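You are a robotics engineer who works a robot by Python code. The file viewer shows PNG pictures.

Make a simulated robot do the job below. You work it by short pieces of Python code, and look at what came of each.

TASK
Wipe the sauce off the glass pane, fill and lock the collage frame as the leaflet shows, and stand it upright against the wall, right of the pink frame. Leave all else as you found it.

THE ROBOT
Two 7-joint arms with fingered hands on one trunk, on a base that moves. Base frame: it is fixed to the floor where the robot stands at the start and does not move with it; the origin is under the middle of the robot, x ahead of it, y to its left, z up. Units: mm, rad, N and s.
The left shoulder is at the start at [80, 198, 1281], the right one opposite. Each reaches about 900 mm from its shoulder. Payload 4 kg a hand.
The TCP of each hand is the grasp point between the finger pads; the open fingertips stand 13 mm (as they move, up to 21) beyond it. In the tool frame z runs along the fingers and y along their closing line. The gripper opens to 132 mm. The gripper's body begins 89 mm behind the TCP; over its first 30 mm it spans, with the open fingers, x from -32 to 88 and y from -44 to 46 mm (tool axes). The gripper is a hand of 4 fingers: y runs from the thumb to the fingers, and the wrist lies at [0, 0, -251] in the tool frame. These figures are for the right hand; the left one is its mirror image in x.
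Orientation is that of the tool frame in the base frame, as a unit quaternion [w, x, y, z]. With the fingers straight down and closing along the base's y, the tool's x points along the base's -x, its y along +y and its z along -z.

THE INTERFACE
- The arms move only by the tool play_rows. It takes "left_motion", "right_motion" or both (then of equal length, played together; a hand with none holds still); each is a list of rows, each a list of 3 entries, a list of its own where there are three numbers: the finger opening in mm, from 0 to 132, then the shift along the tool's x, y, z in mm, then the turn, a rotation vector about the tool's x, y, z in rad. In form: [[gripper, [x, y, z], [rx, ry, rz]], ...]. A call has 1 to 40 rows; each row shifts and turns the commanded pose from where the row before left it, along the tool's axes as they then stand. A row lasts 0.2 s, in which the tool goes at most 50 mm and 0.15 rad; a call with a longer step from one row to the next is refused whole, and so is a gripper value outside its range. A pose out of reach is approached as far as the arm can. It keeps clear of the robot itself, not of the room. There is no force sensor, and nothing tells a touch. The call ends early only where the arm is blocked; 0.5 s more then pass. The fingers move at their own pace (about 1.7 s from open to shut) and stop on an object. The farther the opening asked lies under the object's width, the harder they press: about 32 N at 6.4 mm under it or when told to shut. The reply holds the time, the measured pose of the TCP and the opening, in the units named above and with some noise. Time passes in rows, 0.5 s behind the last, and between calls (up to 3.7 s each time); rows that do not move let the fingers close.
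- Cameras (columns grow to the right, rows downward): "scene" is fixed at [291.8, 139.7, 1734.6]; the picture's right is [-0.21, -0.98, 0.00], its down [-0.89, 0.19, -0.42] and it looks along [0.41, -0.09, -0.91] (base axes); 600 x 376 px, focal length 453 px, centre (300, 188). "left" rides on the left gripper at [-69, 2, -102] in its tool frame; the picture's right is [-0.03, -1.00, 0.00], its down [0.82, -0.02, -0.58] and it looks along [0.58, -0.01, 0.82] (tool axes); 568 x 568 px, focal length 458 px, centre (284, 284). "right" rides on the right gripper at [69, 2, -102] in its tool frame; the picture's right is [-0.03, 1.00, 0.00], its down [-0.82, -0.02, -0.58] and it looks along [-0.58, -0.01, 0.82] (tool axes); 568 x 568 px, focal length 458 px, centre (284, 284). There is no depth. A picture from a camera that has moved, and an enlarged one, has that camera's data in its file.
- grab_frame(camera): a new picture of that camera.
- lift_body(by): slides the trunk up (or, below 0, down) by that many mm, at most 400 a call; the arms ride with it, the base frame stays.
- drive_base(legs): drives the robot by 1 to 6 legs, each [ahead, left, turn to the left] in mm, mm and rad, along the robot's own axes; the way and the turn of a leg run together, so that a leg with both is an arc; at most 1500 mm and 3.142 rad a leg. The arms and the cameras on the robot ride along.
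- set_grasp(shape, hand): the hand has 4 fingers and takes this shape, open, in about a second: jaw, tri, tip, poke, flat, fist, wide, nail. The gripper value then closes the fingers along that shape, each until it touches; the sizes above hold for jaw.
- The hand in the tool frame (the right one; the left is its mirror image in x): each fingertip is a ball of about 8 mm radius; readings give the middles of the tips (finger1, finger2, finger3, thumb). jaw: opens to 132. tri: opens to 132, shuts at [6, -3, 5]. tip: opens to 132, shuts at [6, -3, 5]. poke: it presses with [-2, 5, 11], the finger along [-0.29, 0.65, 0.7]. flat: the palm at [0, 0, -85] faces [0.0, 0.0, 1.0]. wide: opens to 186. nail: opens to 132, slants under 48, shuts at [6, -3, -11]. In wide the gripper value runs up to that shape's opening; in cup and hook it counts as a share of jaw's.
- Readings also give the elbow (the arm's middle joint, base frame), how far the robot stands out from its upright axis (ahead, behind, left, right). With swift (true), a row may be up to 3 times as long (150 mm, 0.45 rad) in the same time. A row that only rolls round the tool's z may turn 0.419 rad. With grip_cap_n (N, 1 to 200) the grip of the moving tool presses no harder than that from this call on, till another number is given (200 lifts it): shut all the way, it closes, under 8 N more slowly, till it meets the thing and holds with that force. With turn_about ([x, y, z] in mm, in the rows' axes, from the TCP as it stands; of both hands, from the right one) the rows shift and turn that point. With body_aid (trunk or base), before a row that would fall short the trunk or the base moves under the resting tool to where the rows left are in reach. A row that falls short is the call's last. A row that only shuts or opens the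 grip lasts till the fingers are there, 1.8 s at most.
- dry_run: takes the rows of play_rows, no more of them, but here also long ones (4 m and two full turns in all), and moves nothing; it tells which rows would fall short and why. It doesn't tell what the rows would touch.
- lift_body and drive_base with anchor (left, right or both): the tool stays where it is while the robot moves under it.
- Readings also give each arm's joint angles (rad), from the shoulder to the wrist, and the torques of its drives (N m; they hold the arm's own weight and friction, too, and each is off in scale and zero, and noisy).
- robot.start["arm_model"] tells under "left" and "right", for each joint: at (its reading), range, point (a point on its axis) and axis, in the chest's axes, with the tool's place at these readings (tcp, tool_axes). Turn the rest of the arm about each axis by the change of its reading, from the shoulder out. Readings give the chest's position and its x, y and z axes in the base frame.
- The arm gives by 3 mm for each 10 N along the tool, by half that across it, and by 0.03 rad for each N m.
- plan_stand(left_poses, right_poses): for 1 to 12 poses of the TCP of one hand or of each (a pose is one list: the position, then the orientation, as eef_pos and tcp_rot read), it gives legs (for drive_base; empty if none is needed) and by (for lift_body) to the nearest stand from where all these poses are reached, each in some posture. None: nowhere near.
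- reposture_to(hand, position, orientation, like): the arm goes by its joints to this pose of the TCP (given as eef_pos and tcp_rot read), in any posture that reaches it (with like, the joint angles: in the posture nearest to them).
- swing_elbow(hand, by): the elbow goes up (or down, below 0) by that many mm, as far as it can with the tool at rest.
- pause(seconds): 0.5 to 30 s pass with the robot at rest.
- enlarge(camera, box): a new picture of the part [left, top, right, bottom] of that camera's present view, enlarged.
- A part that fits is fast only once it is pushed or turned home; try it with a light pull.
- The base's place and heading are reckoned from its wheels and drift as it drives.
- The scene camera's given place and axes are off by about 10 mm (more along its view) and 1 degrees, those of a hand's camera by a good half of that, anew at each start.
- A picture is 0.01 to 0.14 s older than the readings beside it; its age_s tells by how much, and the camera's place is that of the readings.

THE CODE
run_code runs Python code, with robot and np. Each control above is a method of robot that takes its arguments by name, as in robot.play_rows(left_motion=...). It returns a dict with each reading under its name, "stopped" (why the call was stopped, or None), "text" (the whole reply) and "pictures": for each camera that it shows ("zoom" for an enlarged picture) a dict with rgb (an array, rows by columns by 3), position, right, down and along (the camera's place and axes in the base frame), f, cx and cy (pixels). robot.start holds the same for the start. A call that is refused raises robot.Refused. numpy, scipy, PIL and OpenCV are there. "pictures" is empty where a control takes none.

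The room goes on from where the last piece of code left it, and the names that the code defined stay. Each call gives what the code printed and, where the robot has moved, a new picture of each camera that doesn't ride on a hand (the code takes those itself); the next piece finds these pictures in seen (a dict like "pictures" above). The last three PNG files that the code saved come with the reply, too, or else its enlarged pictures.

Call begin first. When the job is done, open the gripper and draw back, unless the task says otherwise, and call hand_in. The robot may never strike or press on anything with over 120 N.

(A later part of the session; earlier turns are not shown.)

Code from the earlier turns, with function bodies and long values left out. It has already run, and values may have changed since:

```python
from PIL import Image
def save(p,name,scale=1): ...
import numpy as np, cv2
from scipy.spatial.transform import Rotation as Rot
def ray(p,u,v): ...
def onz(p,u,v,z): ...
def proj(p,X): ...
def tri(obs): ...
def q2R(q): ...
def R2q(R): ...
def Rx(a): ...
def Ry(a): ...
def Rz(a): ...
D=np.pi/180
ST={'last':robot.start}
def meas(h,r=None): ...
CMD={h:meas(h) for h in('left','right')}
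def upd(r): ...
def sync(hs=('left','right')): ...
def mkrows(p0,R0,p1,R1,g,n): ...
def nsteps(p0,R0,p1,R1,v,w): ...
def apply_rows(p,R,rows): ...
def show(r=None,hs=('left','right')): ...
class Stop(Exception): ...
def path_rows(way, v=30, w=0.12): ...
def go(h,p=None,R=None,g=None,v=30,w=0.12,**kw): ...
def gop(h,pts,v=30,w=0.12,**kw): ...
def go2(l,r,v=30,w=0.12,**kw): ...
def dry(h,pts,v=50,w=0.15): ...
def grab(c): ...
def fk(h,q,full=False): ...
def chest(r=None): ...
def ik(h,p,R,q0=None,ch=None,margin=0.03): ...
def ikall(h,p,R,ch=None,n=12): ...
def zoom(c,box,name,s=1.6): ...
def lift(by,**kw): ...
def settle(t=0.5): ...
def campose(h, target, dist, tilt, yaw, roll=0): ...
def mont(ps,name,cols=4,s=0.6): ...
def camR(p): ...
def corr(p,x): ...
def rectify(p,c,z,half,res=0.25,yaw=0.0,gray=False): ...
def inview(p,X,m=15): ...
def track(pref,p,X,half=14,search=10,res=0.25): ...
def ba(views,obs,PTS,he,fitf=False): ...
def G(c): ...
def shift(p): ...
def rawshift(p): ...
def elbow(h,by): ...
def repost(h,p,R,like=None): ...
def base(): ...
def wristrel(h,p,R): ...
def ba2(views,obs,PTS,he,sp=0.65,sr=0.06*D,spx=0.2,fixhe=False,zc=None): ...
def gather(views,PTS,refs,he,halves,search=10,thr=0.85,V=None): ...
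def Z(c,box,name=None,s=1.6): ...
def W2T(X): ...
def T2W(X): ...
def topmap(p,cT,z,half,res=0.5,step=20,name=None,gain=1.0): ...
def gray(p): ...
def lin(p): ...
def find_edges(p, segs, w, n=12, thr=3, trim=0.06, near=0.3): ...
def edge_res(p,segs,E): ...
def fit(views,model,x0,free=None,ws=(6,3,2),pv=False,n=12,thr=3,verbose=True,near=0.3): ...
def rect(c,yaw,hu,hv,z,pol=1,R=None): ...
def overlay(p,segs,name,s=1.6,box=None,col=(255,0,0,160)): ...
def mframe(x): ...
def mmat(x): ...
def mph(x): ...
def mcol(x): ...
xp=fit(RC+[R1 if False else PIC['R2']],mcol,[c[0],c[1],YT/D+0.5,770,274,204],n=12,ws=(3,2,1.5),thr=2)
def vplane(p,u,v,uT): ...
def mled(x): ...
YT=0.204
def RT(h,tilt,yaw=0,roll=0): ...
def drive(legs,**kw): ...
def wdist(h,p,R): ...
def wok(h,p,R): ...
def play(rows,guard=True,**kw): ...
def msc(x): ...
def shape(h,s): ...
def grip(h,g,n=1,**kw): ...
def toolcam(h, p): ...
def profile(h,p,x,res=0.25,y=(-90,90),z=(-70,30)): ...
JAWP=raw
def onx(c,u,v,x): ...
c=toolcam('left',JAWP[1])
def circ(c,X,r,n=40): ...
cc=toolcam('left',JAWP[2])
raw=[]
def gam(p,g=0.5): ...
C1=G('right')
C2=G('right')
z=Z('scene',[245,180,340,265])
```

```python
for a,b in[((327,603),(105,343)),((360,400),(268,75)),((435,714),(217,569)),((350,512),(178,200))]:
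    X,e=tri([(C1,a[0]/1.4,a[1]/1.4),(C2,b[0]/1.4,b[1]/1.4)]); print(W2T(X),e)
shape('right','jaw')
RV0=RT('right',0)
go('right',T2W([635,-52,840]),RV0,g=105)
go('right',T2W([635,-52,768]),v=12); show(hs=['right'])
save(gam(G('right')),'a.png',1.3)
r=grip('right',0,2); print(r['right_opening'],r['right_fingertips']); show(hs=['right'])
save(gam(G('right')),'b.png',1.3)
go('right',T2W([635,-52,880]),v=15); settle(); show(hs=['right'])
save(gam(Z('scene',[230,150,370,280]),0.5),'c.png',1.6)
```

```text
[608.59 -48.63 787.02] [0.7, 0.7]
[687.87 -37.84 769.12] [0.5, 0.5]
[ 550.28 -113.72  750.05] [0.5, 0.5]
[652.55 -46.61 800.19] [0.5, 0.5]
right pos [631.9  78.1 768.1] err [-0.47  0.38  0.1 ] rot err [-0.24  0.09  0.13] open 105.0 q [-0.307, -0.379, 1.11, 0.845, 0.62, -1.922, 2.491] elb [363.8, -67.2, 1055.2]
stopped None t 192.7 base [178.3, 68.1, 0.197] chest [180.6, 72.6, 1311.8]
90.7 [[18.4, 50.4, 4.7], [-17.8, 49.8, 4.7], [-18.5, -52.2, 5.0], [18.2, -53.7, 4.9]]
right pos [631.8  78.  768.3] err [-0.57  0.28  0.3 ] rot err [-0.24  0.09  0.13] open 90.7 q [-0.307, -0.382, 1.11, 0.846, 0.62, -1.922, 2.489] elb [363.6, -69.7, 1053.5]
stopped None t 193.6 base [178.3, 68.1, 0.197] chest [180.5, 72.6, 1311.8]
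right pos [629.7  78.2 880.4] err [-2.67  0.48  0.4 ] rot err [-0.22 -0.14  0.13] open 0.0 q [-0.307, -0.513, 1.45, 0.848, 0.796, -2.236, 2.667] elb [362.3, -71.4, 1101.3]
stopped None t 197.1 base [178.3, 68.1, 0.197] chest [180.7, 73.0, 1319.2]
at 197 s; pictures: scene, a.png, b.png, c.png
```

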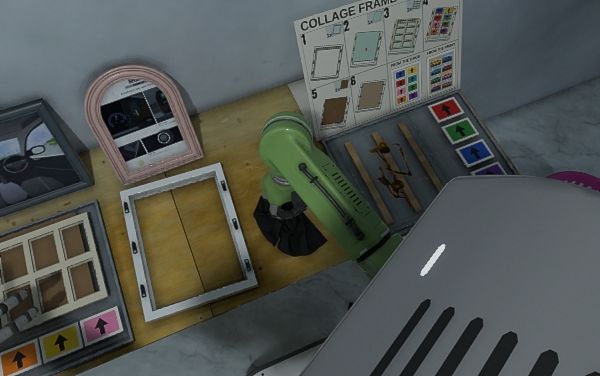

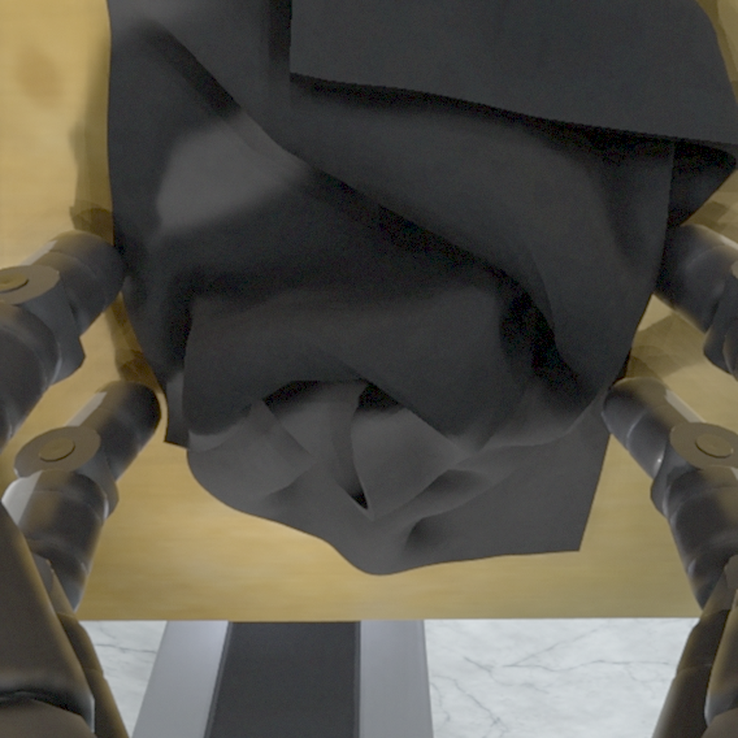

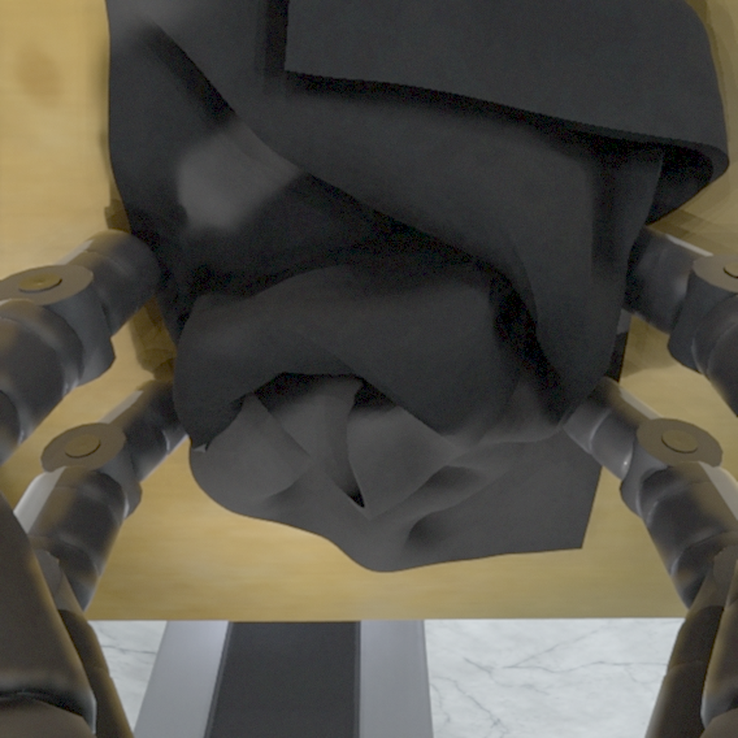

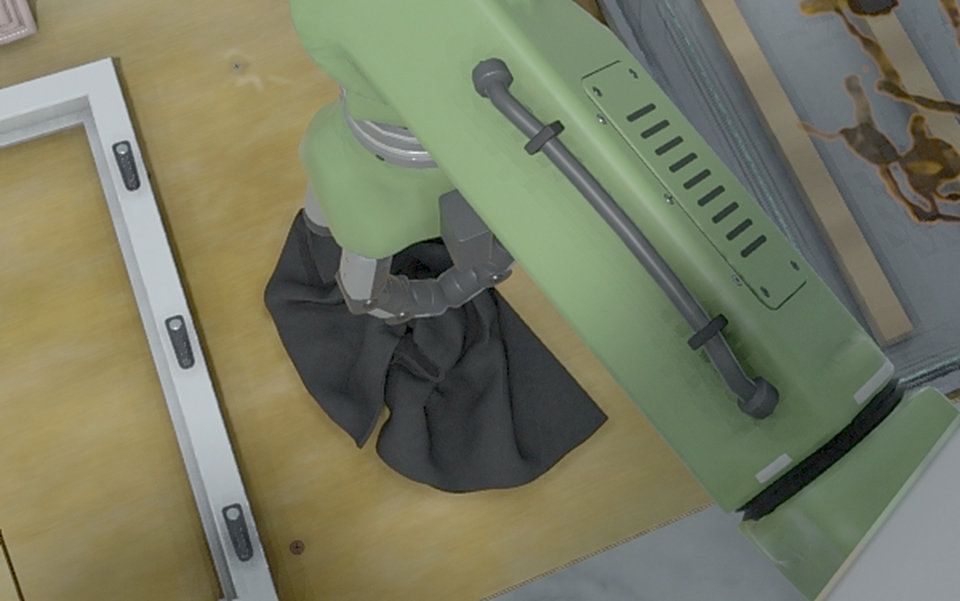

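```python
r=settle(); print(r['right_opening'],r['right_fingertips'])
save(gam(G('right')),'a.png',1.3)
```

```text
0.0 [[17.8, 5.9, 5.5], [-18.3, 3.2, 4.0], [-17.7, -3.6, 4.5], [17.7, -3.1, 3.7]]
at 198 s; pictures: scene, a.png
```

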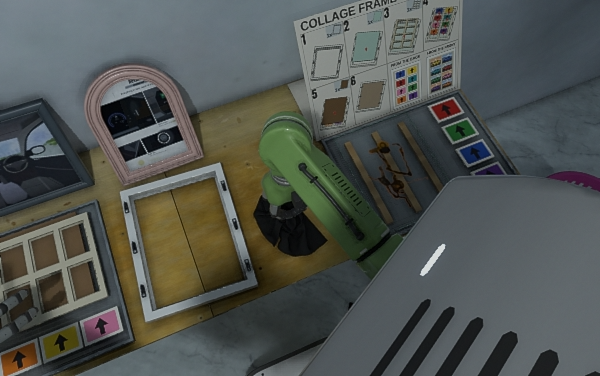

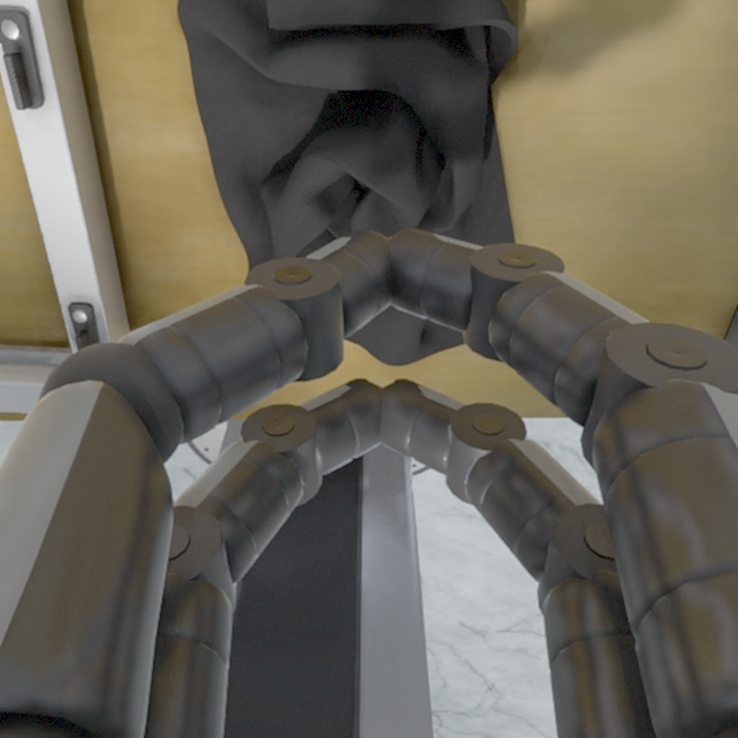

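```python
def grip(h,g,**kw):
    r=play({h:[[float(g),[0,0,0],[0,0,0]]]},check=False,guard=False,**kw); o=r[h+'_opening']
    for i in range(14):
        r=settle(0.5)
        if abs(r[h+'_opening']-o)<0.3: break
        o=r[h+'_opening']
    return r
grip('right',100)
go('right',T2W([638,-52,771]),v=15)
r=grip('right',0); print(r['right_opening'],r['right_fingertips']); show(hs=['right'])
save(gam(G('right')),'b.png',1.3)
go('right',T2W([638,-52,890]),v=15); r=settle(); show(hs=['right']); print(r['right_fingertips'])
save(gam(G('right')),'a.png',1.3)
save(gam(Z('scene',[230,150,370,280]),0.5),'c.png',1.6)
```

```text
0.0 [[17.2, 9.1, 5.9], [-18.1, 9.4, 5.8], [-17.9, -9.2, 6.2], [17.6, -7.9, 5.1]]
right pos [634.2  77.4 773.3] err [-1.11 -0.93  2.3 ] rot err [-0.23 -0.02  0.13] open 0.0 q [-0.304, -0.391, 1.154, 0.803, 0.611, -1.904, 2.48] elb [364.5, -69.6, 1062.2]
stopped None t 206.2 base [178.3, 68.1, 0.197] chest [181.8, 72.2, 1314.4]
right pos [633.7  76.9 890. ] err [-1.61 -1.43 -0.  ] rot err [-0.11 -0.01  0.13] open 0.0 q [-0.304, -0.517, 1.508, 0.796, 0.799, -2.239, 2.669] elb [365.2, -72.5, 1113.7]
stopped None t 209.6 base [178.3, 68.1, 0.197] chest [181.9, 72.0, 1320.8]
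[[17.2, 9.1, 5.9], [-18.1, 9.4, 5.8], [-17.9, -9.2, 6.2], [17.6, -7.9, 5.1]]
at 211 s; pictures: scene, b.png, a.png, c.png
```

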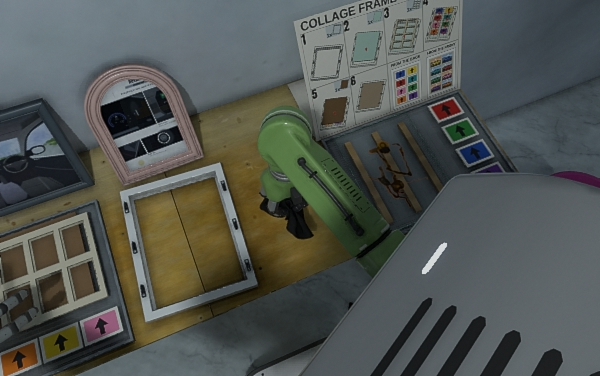

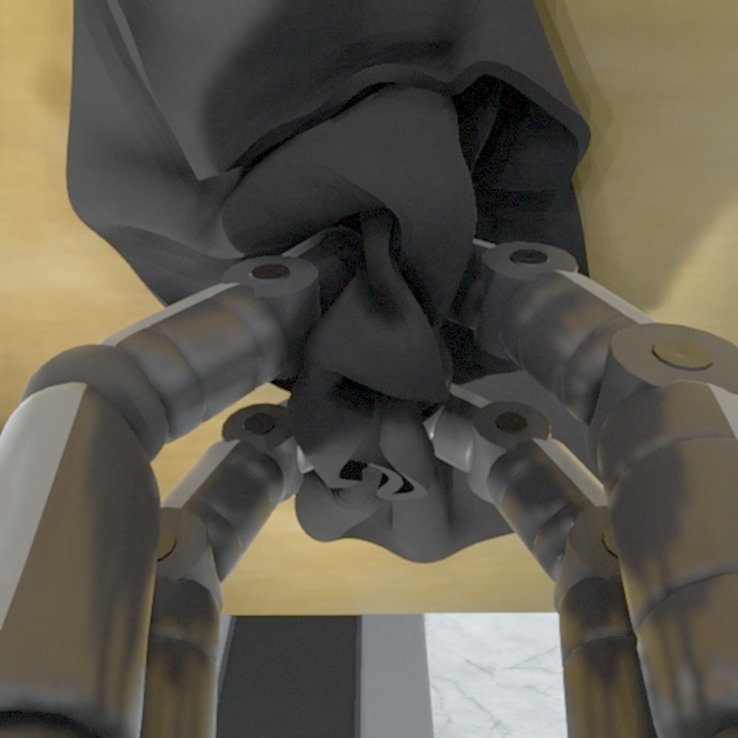

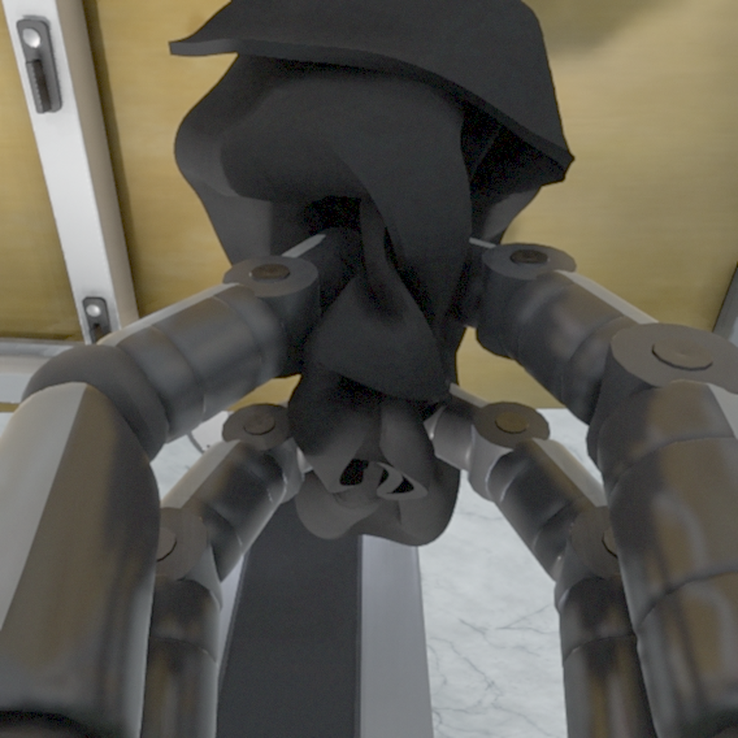

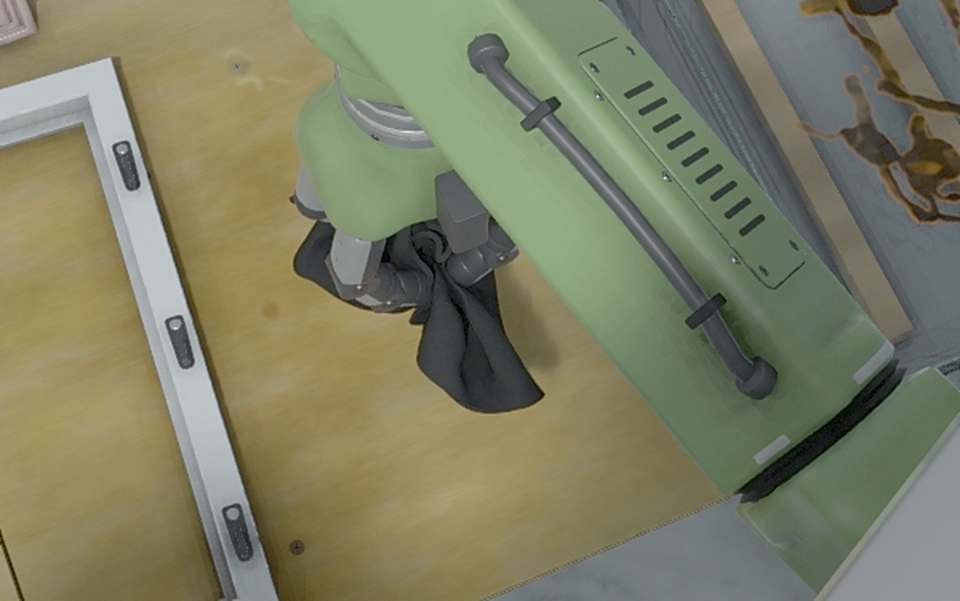

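```python
go('right',T2W([650,-330,890]),v=30)
gop('left',[(T2W([700,300,930]),RT('left',35*D,-30*D),None),(T2W([660,-20,850]),RT('left',85*D,-80*D),None)]); settle(); show()
save(gam(G('left'),0.7),'a.png',1.6)
```

```text
GUARD: wrist too near left [630.  492.5 930. ] (np.float64(346.3141042065701), np.float64(390.6979886648627))
Traceback (most recent call last):
  File "code45", line 3, in <module>
    gop('left',[(T2W([700,300,930]),RT('left',35*D,-30*D),None),(T2W([660,-20,850]),RT('left',85*D,-80*D),None)]); settle(); show()
    ~~~^^^^^^^^^^^^^^^^^^^^^^^^^^^^^^^^^^^^^^^^^^^^^^^^^^^^^^^^^^^^^^^^^^^^^^^^^^^^^^^^^^^^^^^^^^^^^^^^^^^^^^^^^^
  File "code5", line 67, in gop
    def gop(h,pts,v=30,w=0.12,**kw): return play(path_rows([{h:x} for x in pts],v,w),**kw)
                                            ~~~~^^^^^^^^^^^^^^^^^^^^^^^^^^^^^^^^^^^^^^^^^^
  File "code36", line 13, in play
    if wok(h,p,R)<m0: print('GUARD: wrist too near',h,W2T(p),wdist(h,p,R)); raise Stop('guard')
                                                                            ^^^^^^^^^^^^^^^^^^^
Stop: guard
at 215 s; pictures: scene
```

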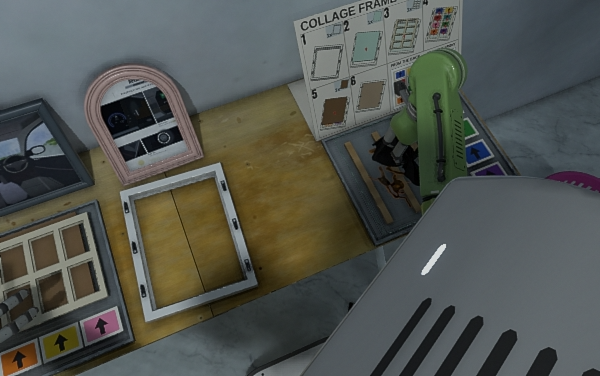

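```python
def TW(u,v,z): return T2W([u,v,z])
gop('left',[(TW(700,480,900),RT('left',30*D,-20*D),None),(TW(720,200,880),RT('left',40*D,-60*D),None),(TW(680,-20,850),RT('left',85*D,-85*D),None)]); settle(); show()
save(gam(G('left'),0.7),'a.png',1.6)
```

```text
left pos [671.2 118.8 850.2] err [1.25 0.63 0.2 ] rot err [ 0.14 -0.26  0.34] open 131.9 q [0.007, 0.0, 0.504, 0.696, 2.061, -1.747, 0.168] elb [328.0, 301.0, 1019.5]
right pos [ 702.4 -190.1  890.6] err [-0.98  1.37  0.6 ] rot err [-0.11 -0.01  0.13] open 0.0 q [0.401, -0.344, 1.384, 0.782, 0.838, -2.295, 2.0] elb [400.2, -127.7, 1100.2]
stopped None t 221.1 base [178.3, 68.1, 0.197] chest [182.7, 70.6, 1313.1]
at 221 s; pictures: scene, a.png
```

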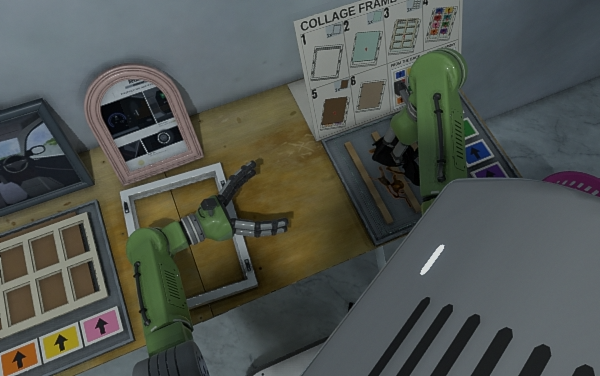

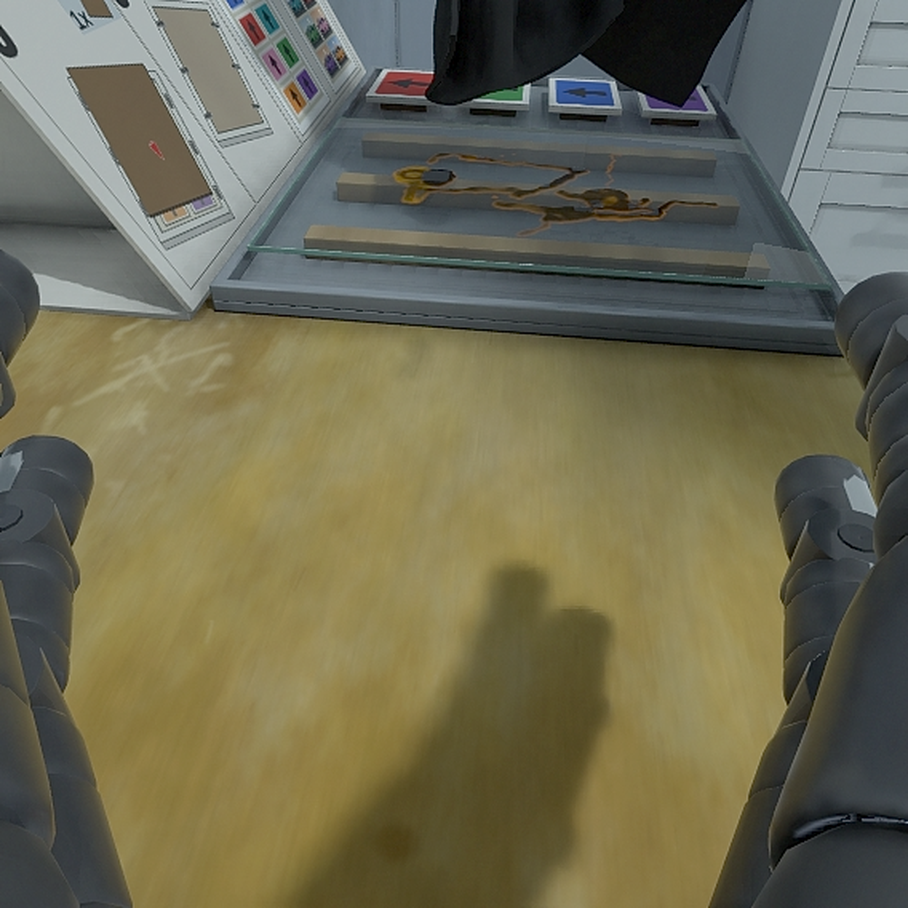

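```python
go('left',TW(670,-110,890),RT('left',88*D,-88*D)); settle()
def Jac(h,q):
    P,R,pts=fk(h,q,True); J=np.zeros((6,7))
    for i in range(7):
        q2=np.array(q,float); q2[i]+=1e-4; P2,R2=fk(h,q2)
        J[:3,i]=(P2-P)/1e-4/1000; J[3:,i]=Rot.from_matrix(R2@R.T).as_rotvec()/1e-4
    return J
def tq(h): return np.array(ST['last'][h+'_joint torques'])
def force(h,t0):
    J=Jac(h,ST['last'][h+'_joint angles'])[:3]; F=-np.linalg.lstsq(J.T,tq(h)-t0,rcond=None)[0]
    return W2T(chest()[1]@F)
ims=[]
go('right',TW(655,-330,840),v=15); t0=tq('right')
for z in(815,800,795,791,788):
    go('right',TW(655,-330,z),v=8); settle(); print(z,W2T(meas('right')[0]-CMD['right'][0]),force('right',t0),ST['last']['right_fingertips'])
    ims.append(gam(G('left'),0.6))
mont([ims[0],ims[1],ims[3],ims[4]],'a.png',2,1.0)
```

```text
815 [-3.08 -0.22  0.9 ] [-0.6   1.18  0.78] [[17.2, 9.1, 5.9], [-18.1, 9.4, 5.8], [-17.9, -9.2, 6.2], [17.6, -7.9, 5.1]]
800 [-1.14 -0.72  2.3 ] [-0.54  1.36  0.71] [[17.2, 9.1, 5.9], [-18.1, 9.4, 5.8], [-17.9, -9.2, 6.2], [17.6, -7.9, 5.1]]
795 [-2.03 -1.05  0.8 ] [-1.46  1.81  1.94] [[17.2, 9.1, 5.9], [-18.1, 9.4, 5.8], [-17.9, -9.2, 6.2], [17.6, -7.9, 5.1]]
791 [-1.49  0.58  2.6 ] [-0.76  1.55  2.95] [[17.2, 9.1, 5.9], [-18.1, 9.4, 5.8], [-17.9, -9.2, 6.2], [17.6, -7.9, 5.1]]
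788 [-1.55 -0.23  3.7 ] [-1.82  2.27  5.68] [[17.2, 9.1, 5.9], [-18.1, 9.4, 5.8], [-17.9, -9.2, 6.2], [17.6, -7.9, 5.1]]
at 235 s; pictures: scene, a.png
```

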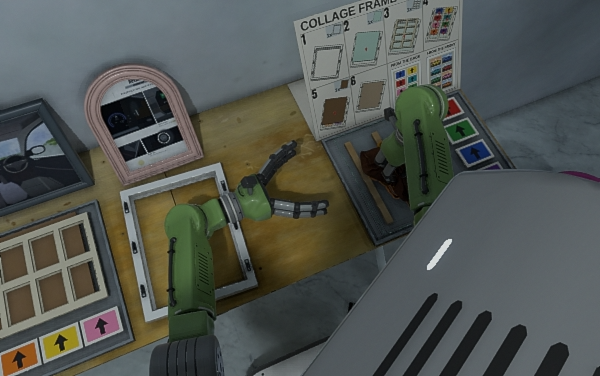

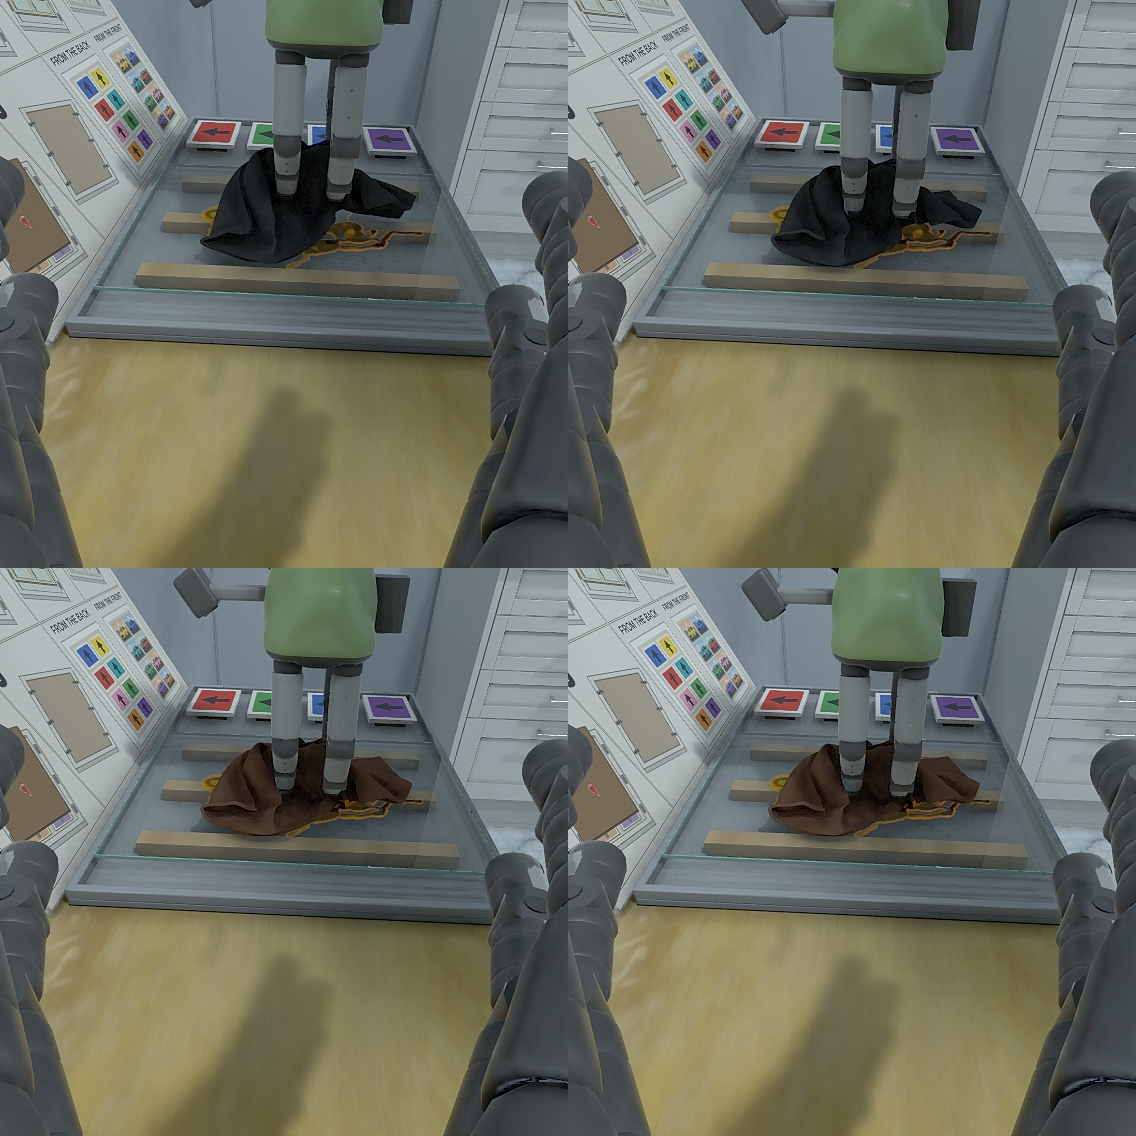

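```python
W0=G('left')
go('right',TW(690,-330,788),v=8); print(force('right',t0))
W1=G('left')
go('right',TW(735,-330,788),v=8); print(force('right',t0))
W2=G('left')
mont([gam(W0,0.7),gam(W1,0.7),gam(W2,0.7)],'a.png',3,0.9)
d=np.abs(W0['rgb'].astype(int)-W2['rgb'].astype(int)).clip(0,60)*4; Image.fromarray(d.astype(np.uint8)).resize((900,900)).save('b.png')
```

```text
[-4.1   2.78  5.87]
[-8.02  3.15  7.29]
at 238 s; pictures: scene, a.png, b.png
```

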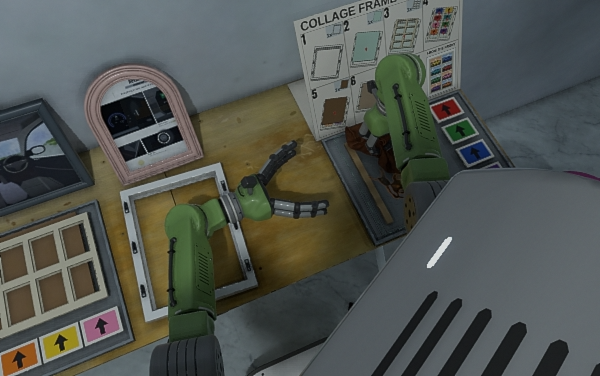

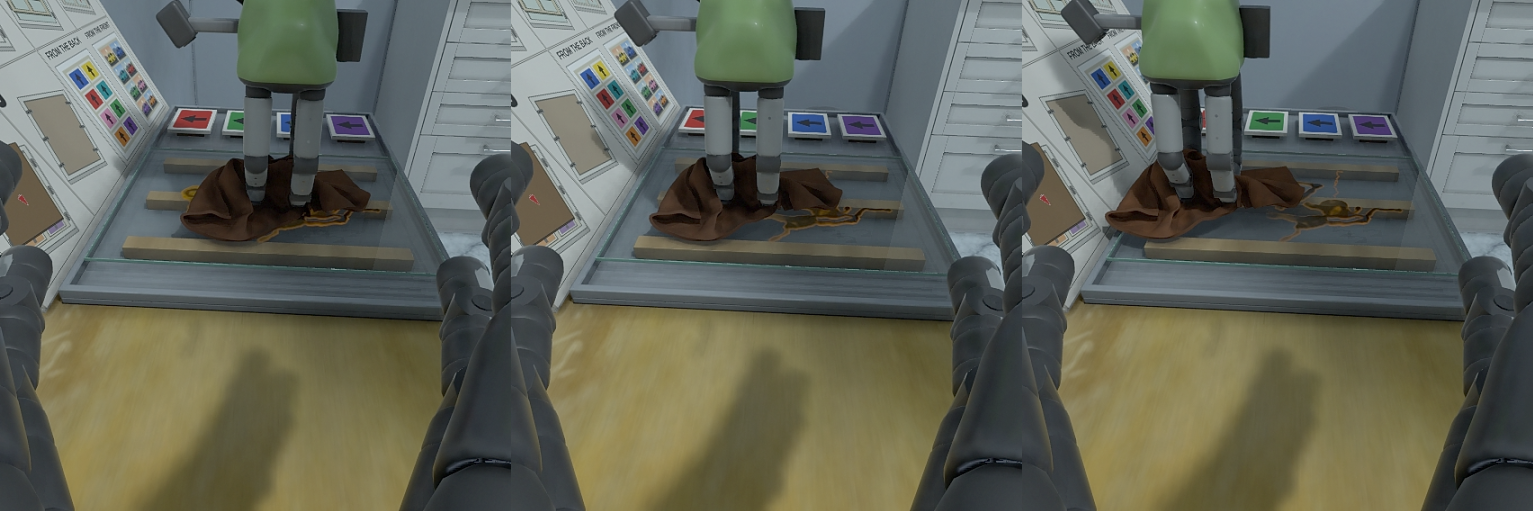

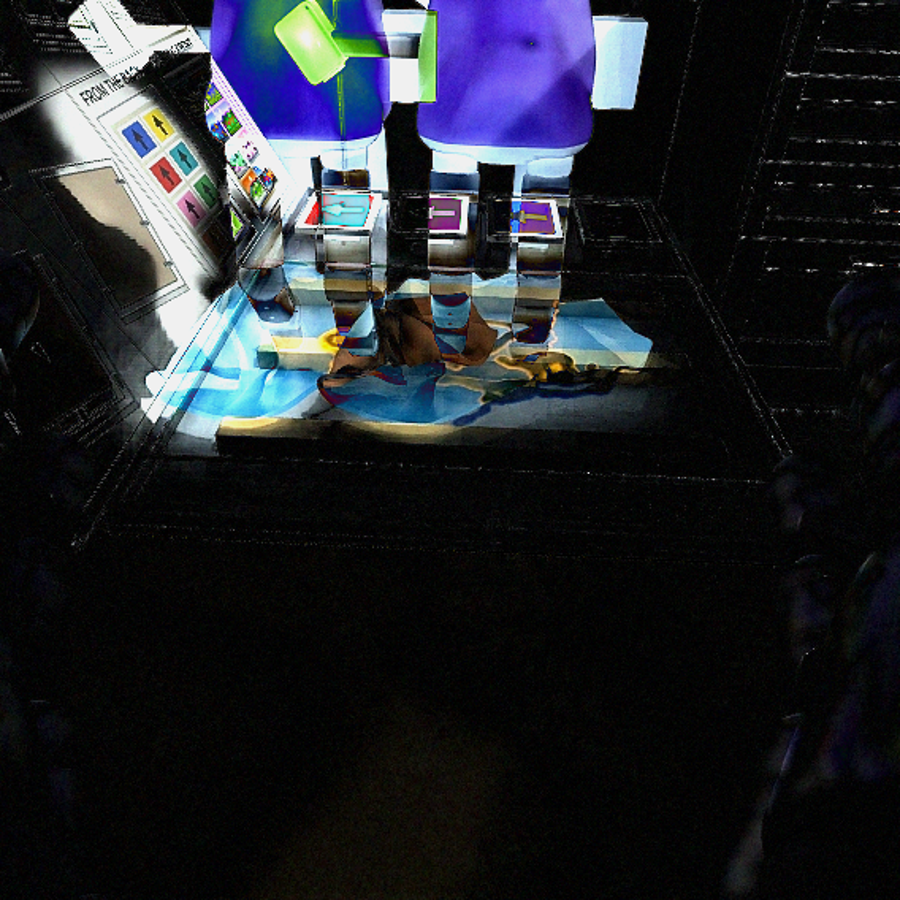

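```python
pts=[]
s=1
for u in(732,712,692,672):
    a,b=(-290,-380) if s>0 else (-380,-290)
    if u<=672: a,b=(-270,-385) if s>0 else (-385,-270)
    pts+=[(TW(u,a,788),None,None),(TW(u,b,788),None,None)]; s=-s
gop('right',pts,v=14); print(force('right',t0),W2T(meas('right')[0]))
W3=G('left'); save(gam(W3,0.7),'a.png',1.6)
```

```text
[-2.73  1.93  6.9 ] [ 670.61 -270.98  789.9 ]
at 248 s; pictures: scene, a.png
```

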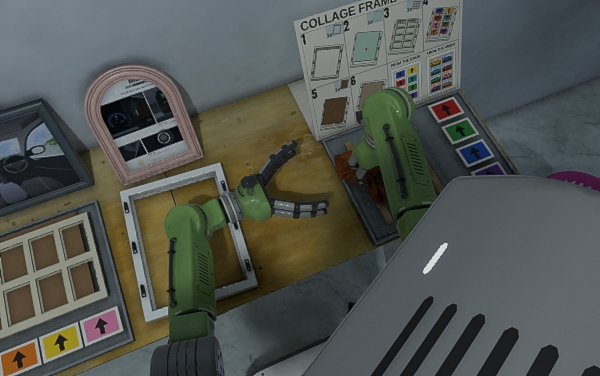

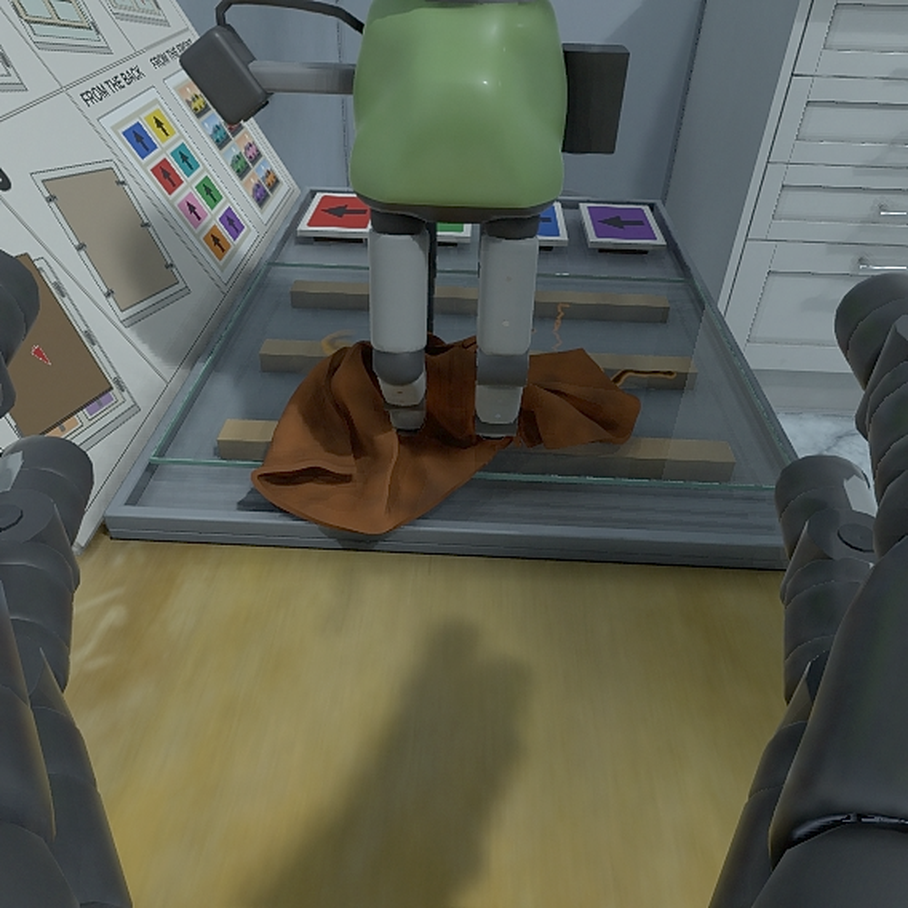

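```python
pts=[]; s=1
for u in(652,634,616,598,580):
    a,b=(-272,-398) if s>0 else (-398,-272)
    pts+=[(TW(u,a,788),None,None),(TW(u,b,788),None,None)]; s=-s
gop('right',pts,v=14); print(force('right',t0),W2T(meas('right')[0]))
go('right',TW(580,-398,900),v=20); go('right',TW(600,-470,900))
settle(); W4=G('left'); save(gam(W4,0.8),'a.png',1.6)
z=Z('left',[90,130,490,330],'b.png',2)
```

```text
[ 2.9  -1.59  2.66] [ 579.07 -397.05  788.5 ]
at 265 s; pictures: scene, a.png, b.png
```

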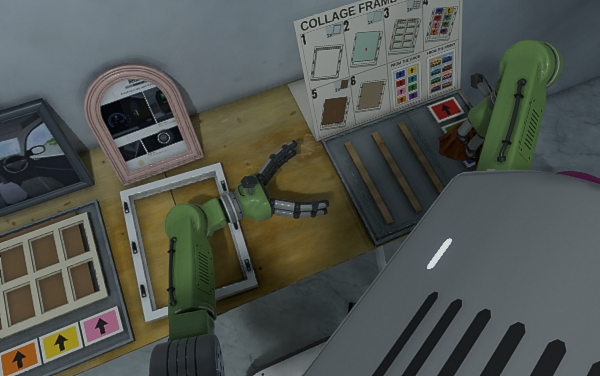

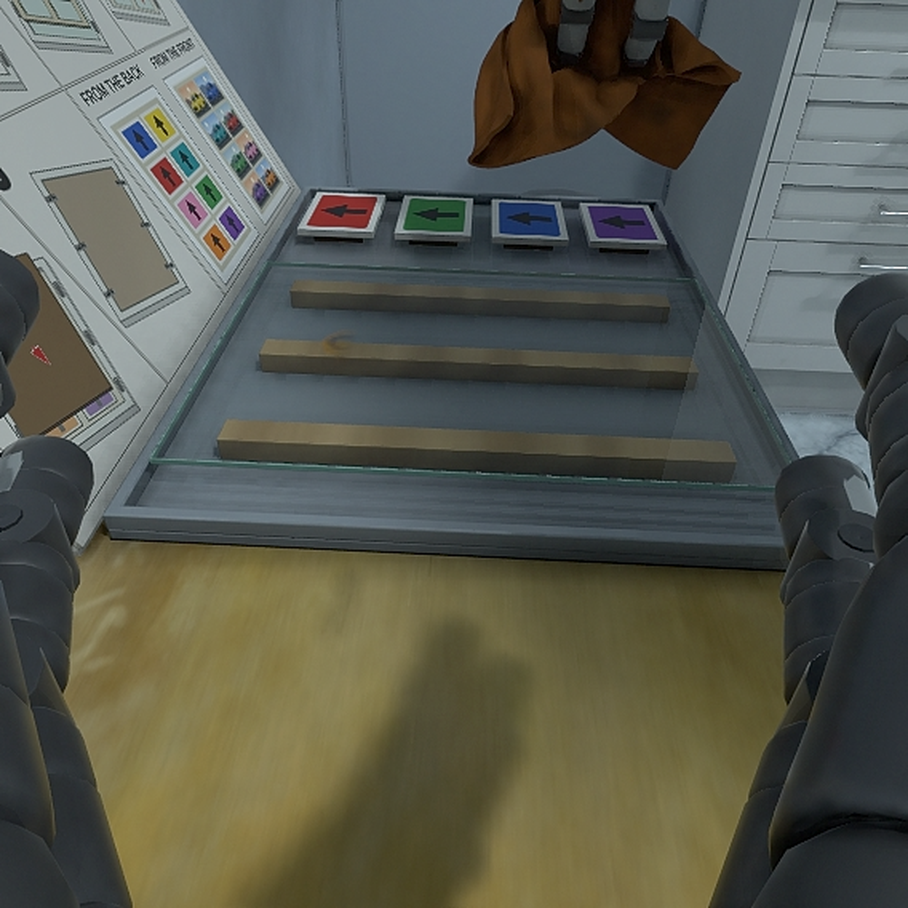

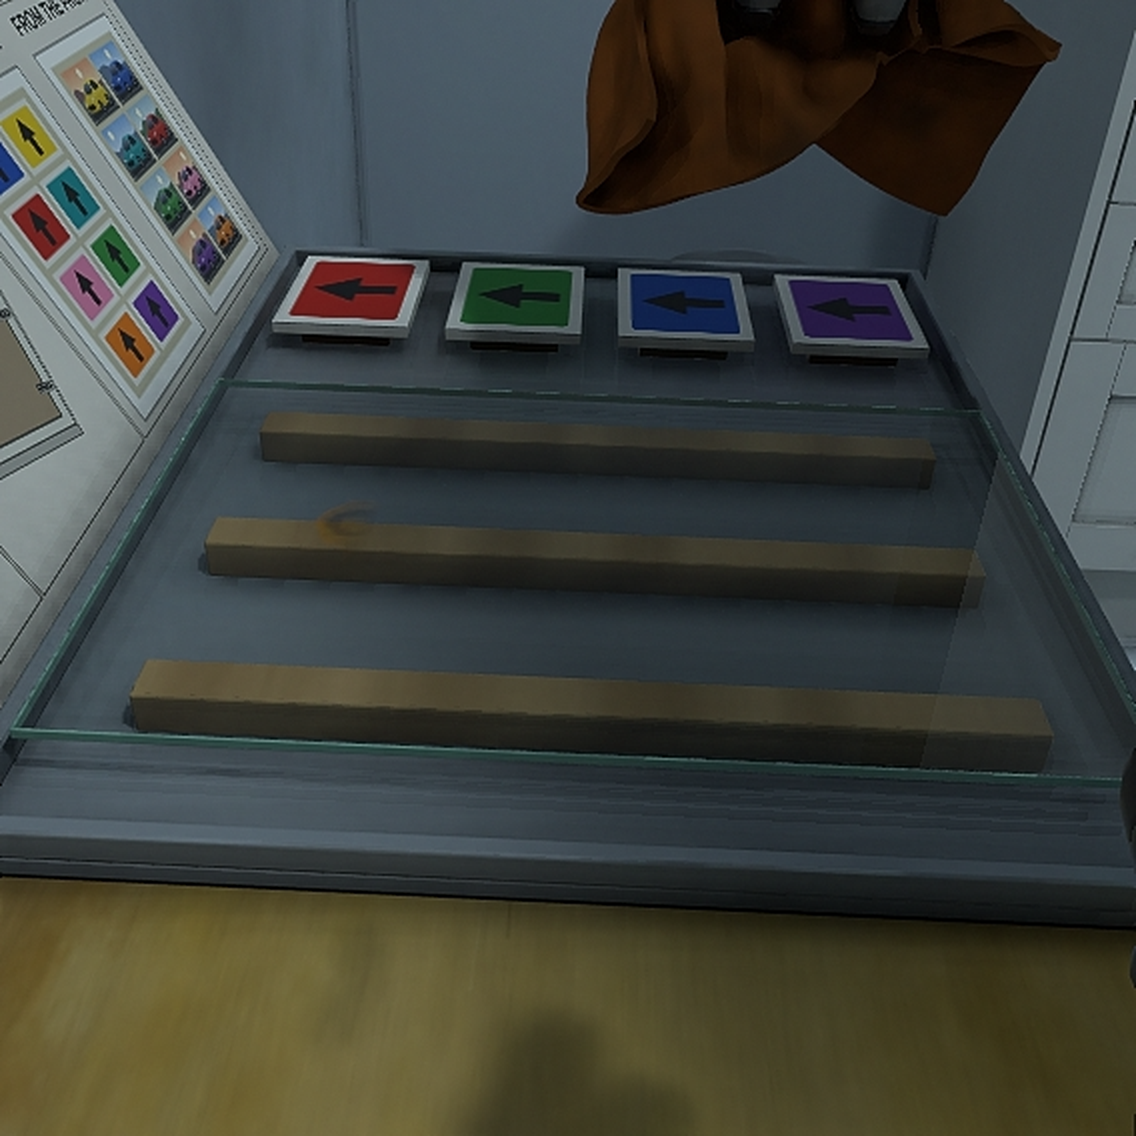

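```python
print(W2T(onz(W4,335/1.6,343/1.6,770.3)))
gop('right',[(TW(700,-340,890),None,None),(TW(715,-338,815),None,None)],v=25); t0=tq('right')
go('right',TW(720,-338,787),v=7); print(force('right',t0))
pts=[]
for u in(722,730,738,738,730,722,730,736):
    pts+=[(TW(u,-305,787),None,None),(TW(u,-368,787),None,None)]
gop('right',pts,v=14); print(force('right',t0))
pts=[]; s=-1
for u in(715,700,685,670,655,640,625,610,595,578):
    a,b=(-272,-398) if s>0 else (-398,-272)
    pts+=[(TW(u,a,787),None,None),(TW(u,b,787),None,None)]; s=-s
gop('right',pts,v=16); print(force('right',t0),W2T(meas('right')[0]))
go('right',TW(580,-398,900),v=20); go('right',TW(600,-470,900))
settle(); W4=G('left'); save(gam(W4,0.8),'a.png',1.6)
```

```text
[ 737.82 -347.43  770.3 ]
[-2.23  2.01  5.76]
[-1.05  1.94  5.75]
[ 8.72 -7.88 -2.42] [ 577.67 -397.88  790.2 ]
at 310 s; pictures: scene, a.png
```

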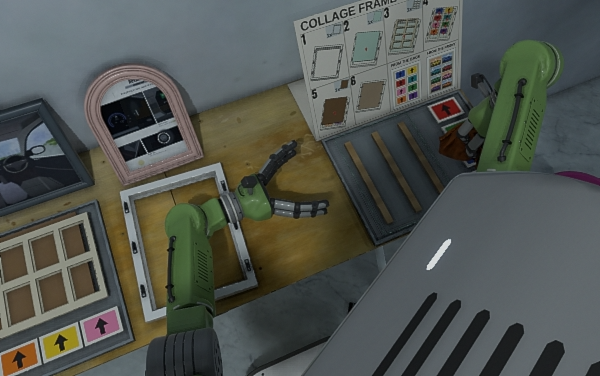

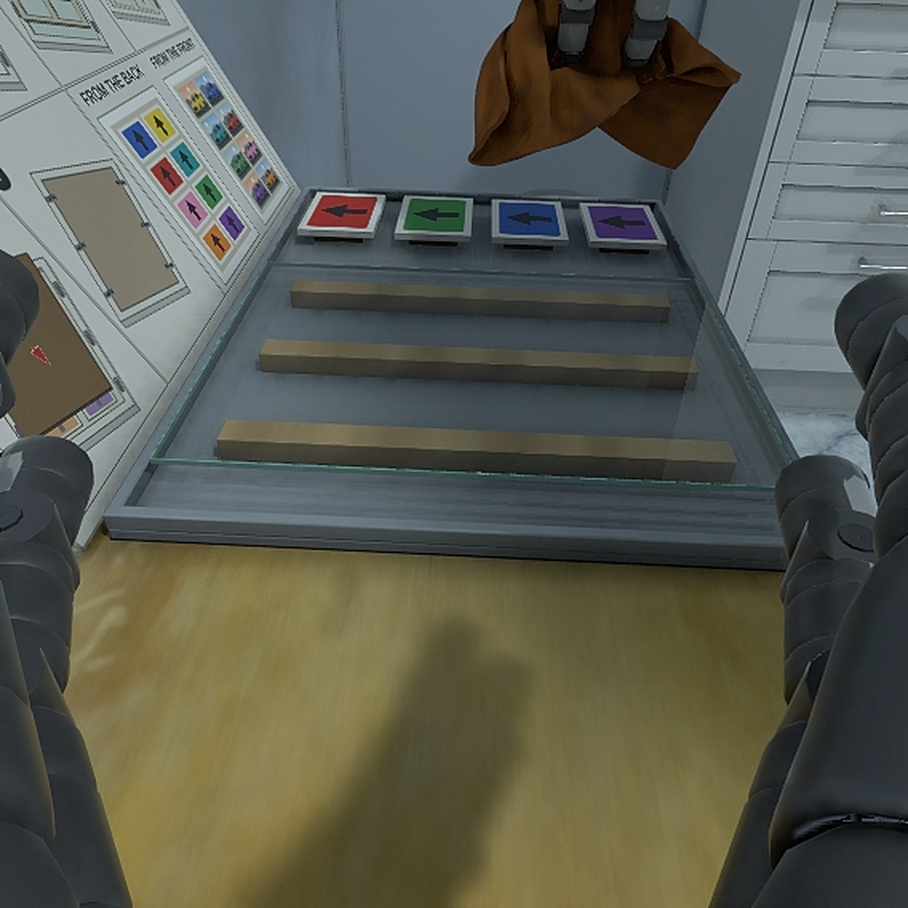

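```python
go('right',TW(600,-540,920))
go('left',TW(660,-250,930),RT('left',50*D,-80*D)); settle()
ps=[G('left') for i in range(4)]; W5=dict(ps[0]); W5['rgb']=np.mean([p['rgb'] for p in ps],0).astype(np.uint8)
save(gam(W5,0.8),'a.png',1.6)
im=rectify(W5,TW(662,-336,770),770.3,(150,120),0.3,YT).astype(np.float32); im=cv2.GaussianBlur(im,(0,0),2)
rb=(im[...,0]-im[...,2])/(im.sum(-1)+1); m=np.median(rb)
Image.fromarray(np.clip(128+(rb-m)*2500,0,255).astype(np.uint8)).save('b.png'); show()
```

```text
left pos [ 698.9 -110.6  930.6] err [1.94 0.51 0.6 ] rot err [ 0.23 -0.01  0.2 ] open 131.9 q [-0.679, -0.103, 1.227, 0.496, 0.953, -1.157, 0.995] elb [352.3, 210.3, 1112.0]
right pos [ 695.8 -406.2  921.2] err [-1.16  1.05  1.2 ] rot err [0.   0.   0.02] open 0.0 q [0.841, 0.113, 1.182, 0.492, 0.798, -2.234, 1.52] elb [451.0, -219.0, 1143.3]
stopped None t 318.2 base [178.3, 68.1, 0.197] chest [183.9, 68.8, 1321.6]
at 319 s; pictures: scene, a.png, b.png
```

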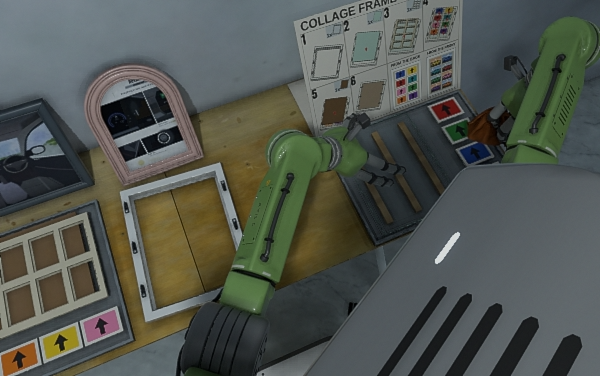

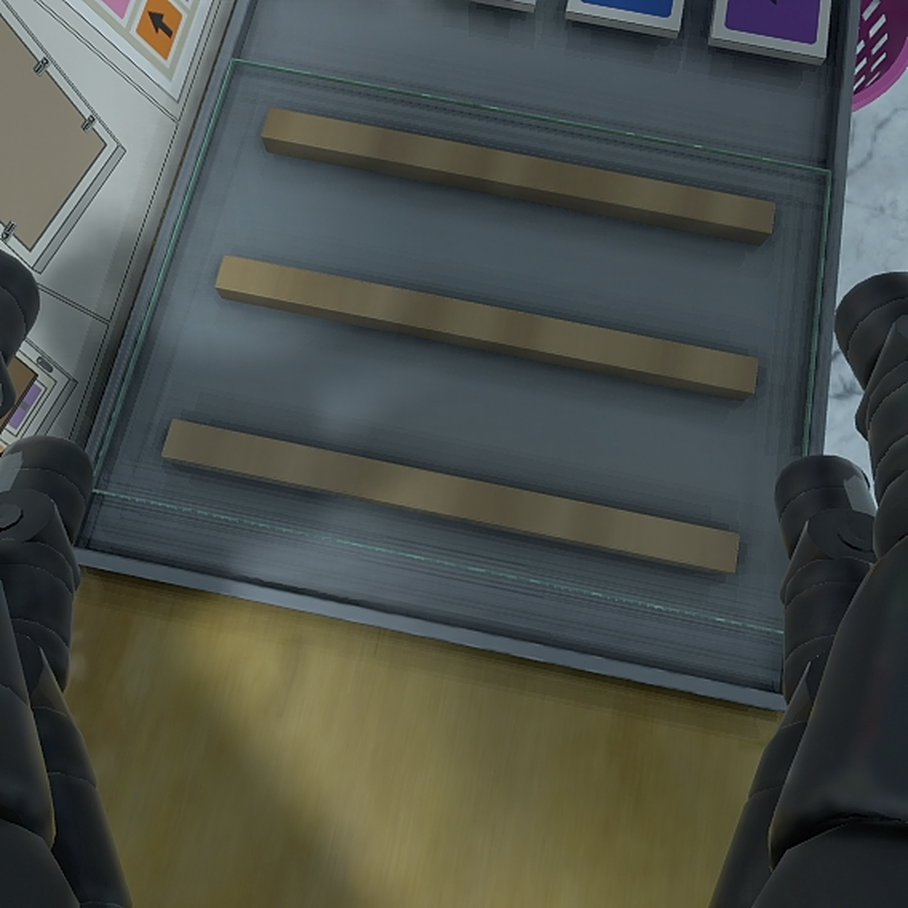

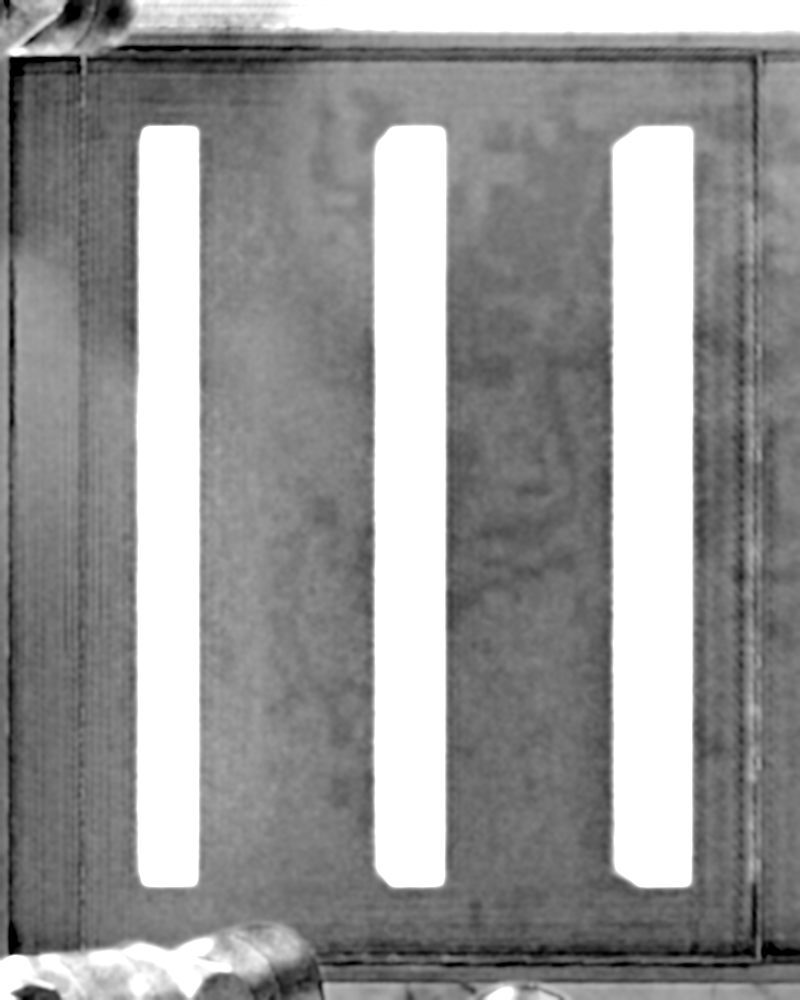

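```python
xp2=fit([W5],mcol,xp,free=[0,1,2],ws=(8,4,2),thr=2); print(xp2-xp)
gop('left',[(TW(720,100,920),RT('left',35*D,-60*D),None),(TW(730,330,900),RT('left',25*D,-30*D),None)])
gop('right',[(TW(640,-300,890),None,None),(TW(636,-70,880),None,None)],v=30)
go('right',TW(636,-70,781),v=12)
grip('right',90)
go('right',TW(636,-70,880),v=15); settle()
save(gam(G('right'),0.7),'a.png',1.3)
```

```text
fit n 46 med|r| 0.31 inl 0.89
[ 1.56 -0.45 -0.22  0.    0.    0.  ]
at 335 s; pictures: scene, a.png
```

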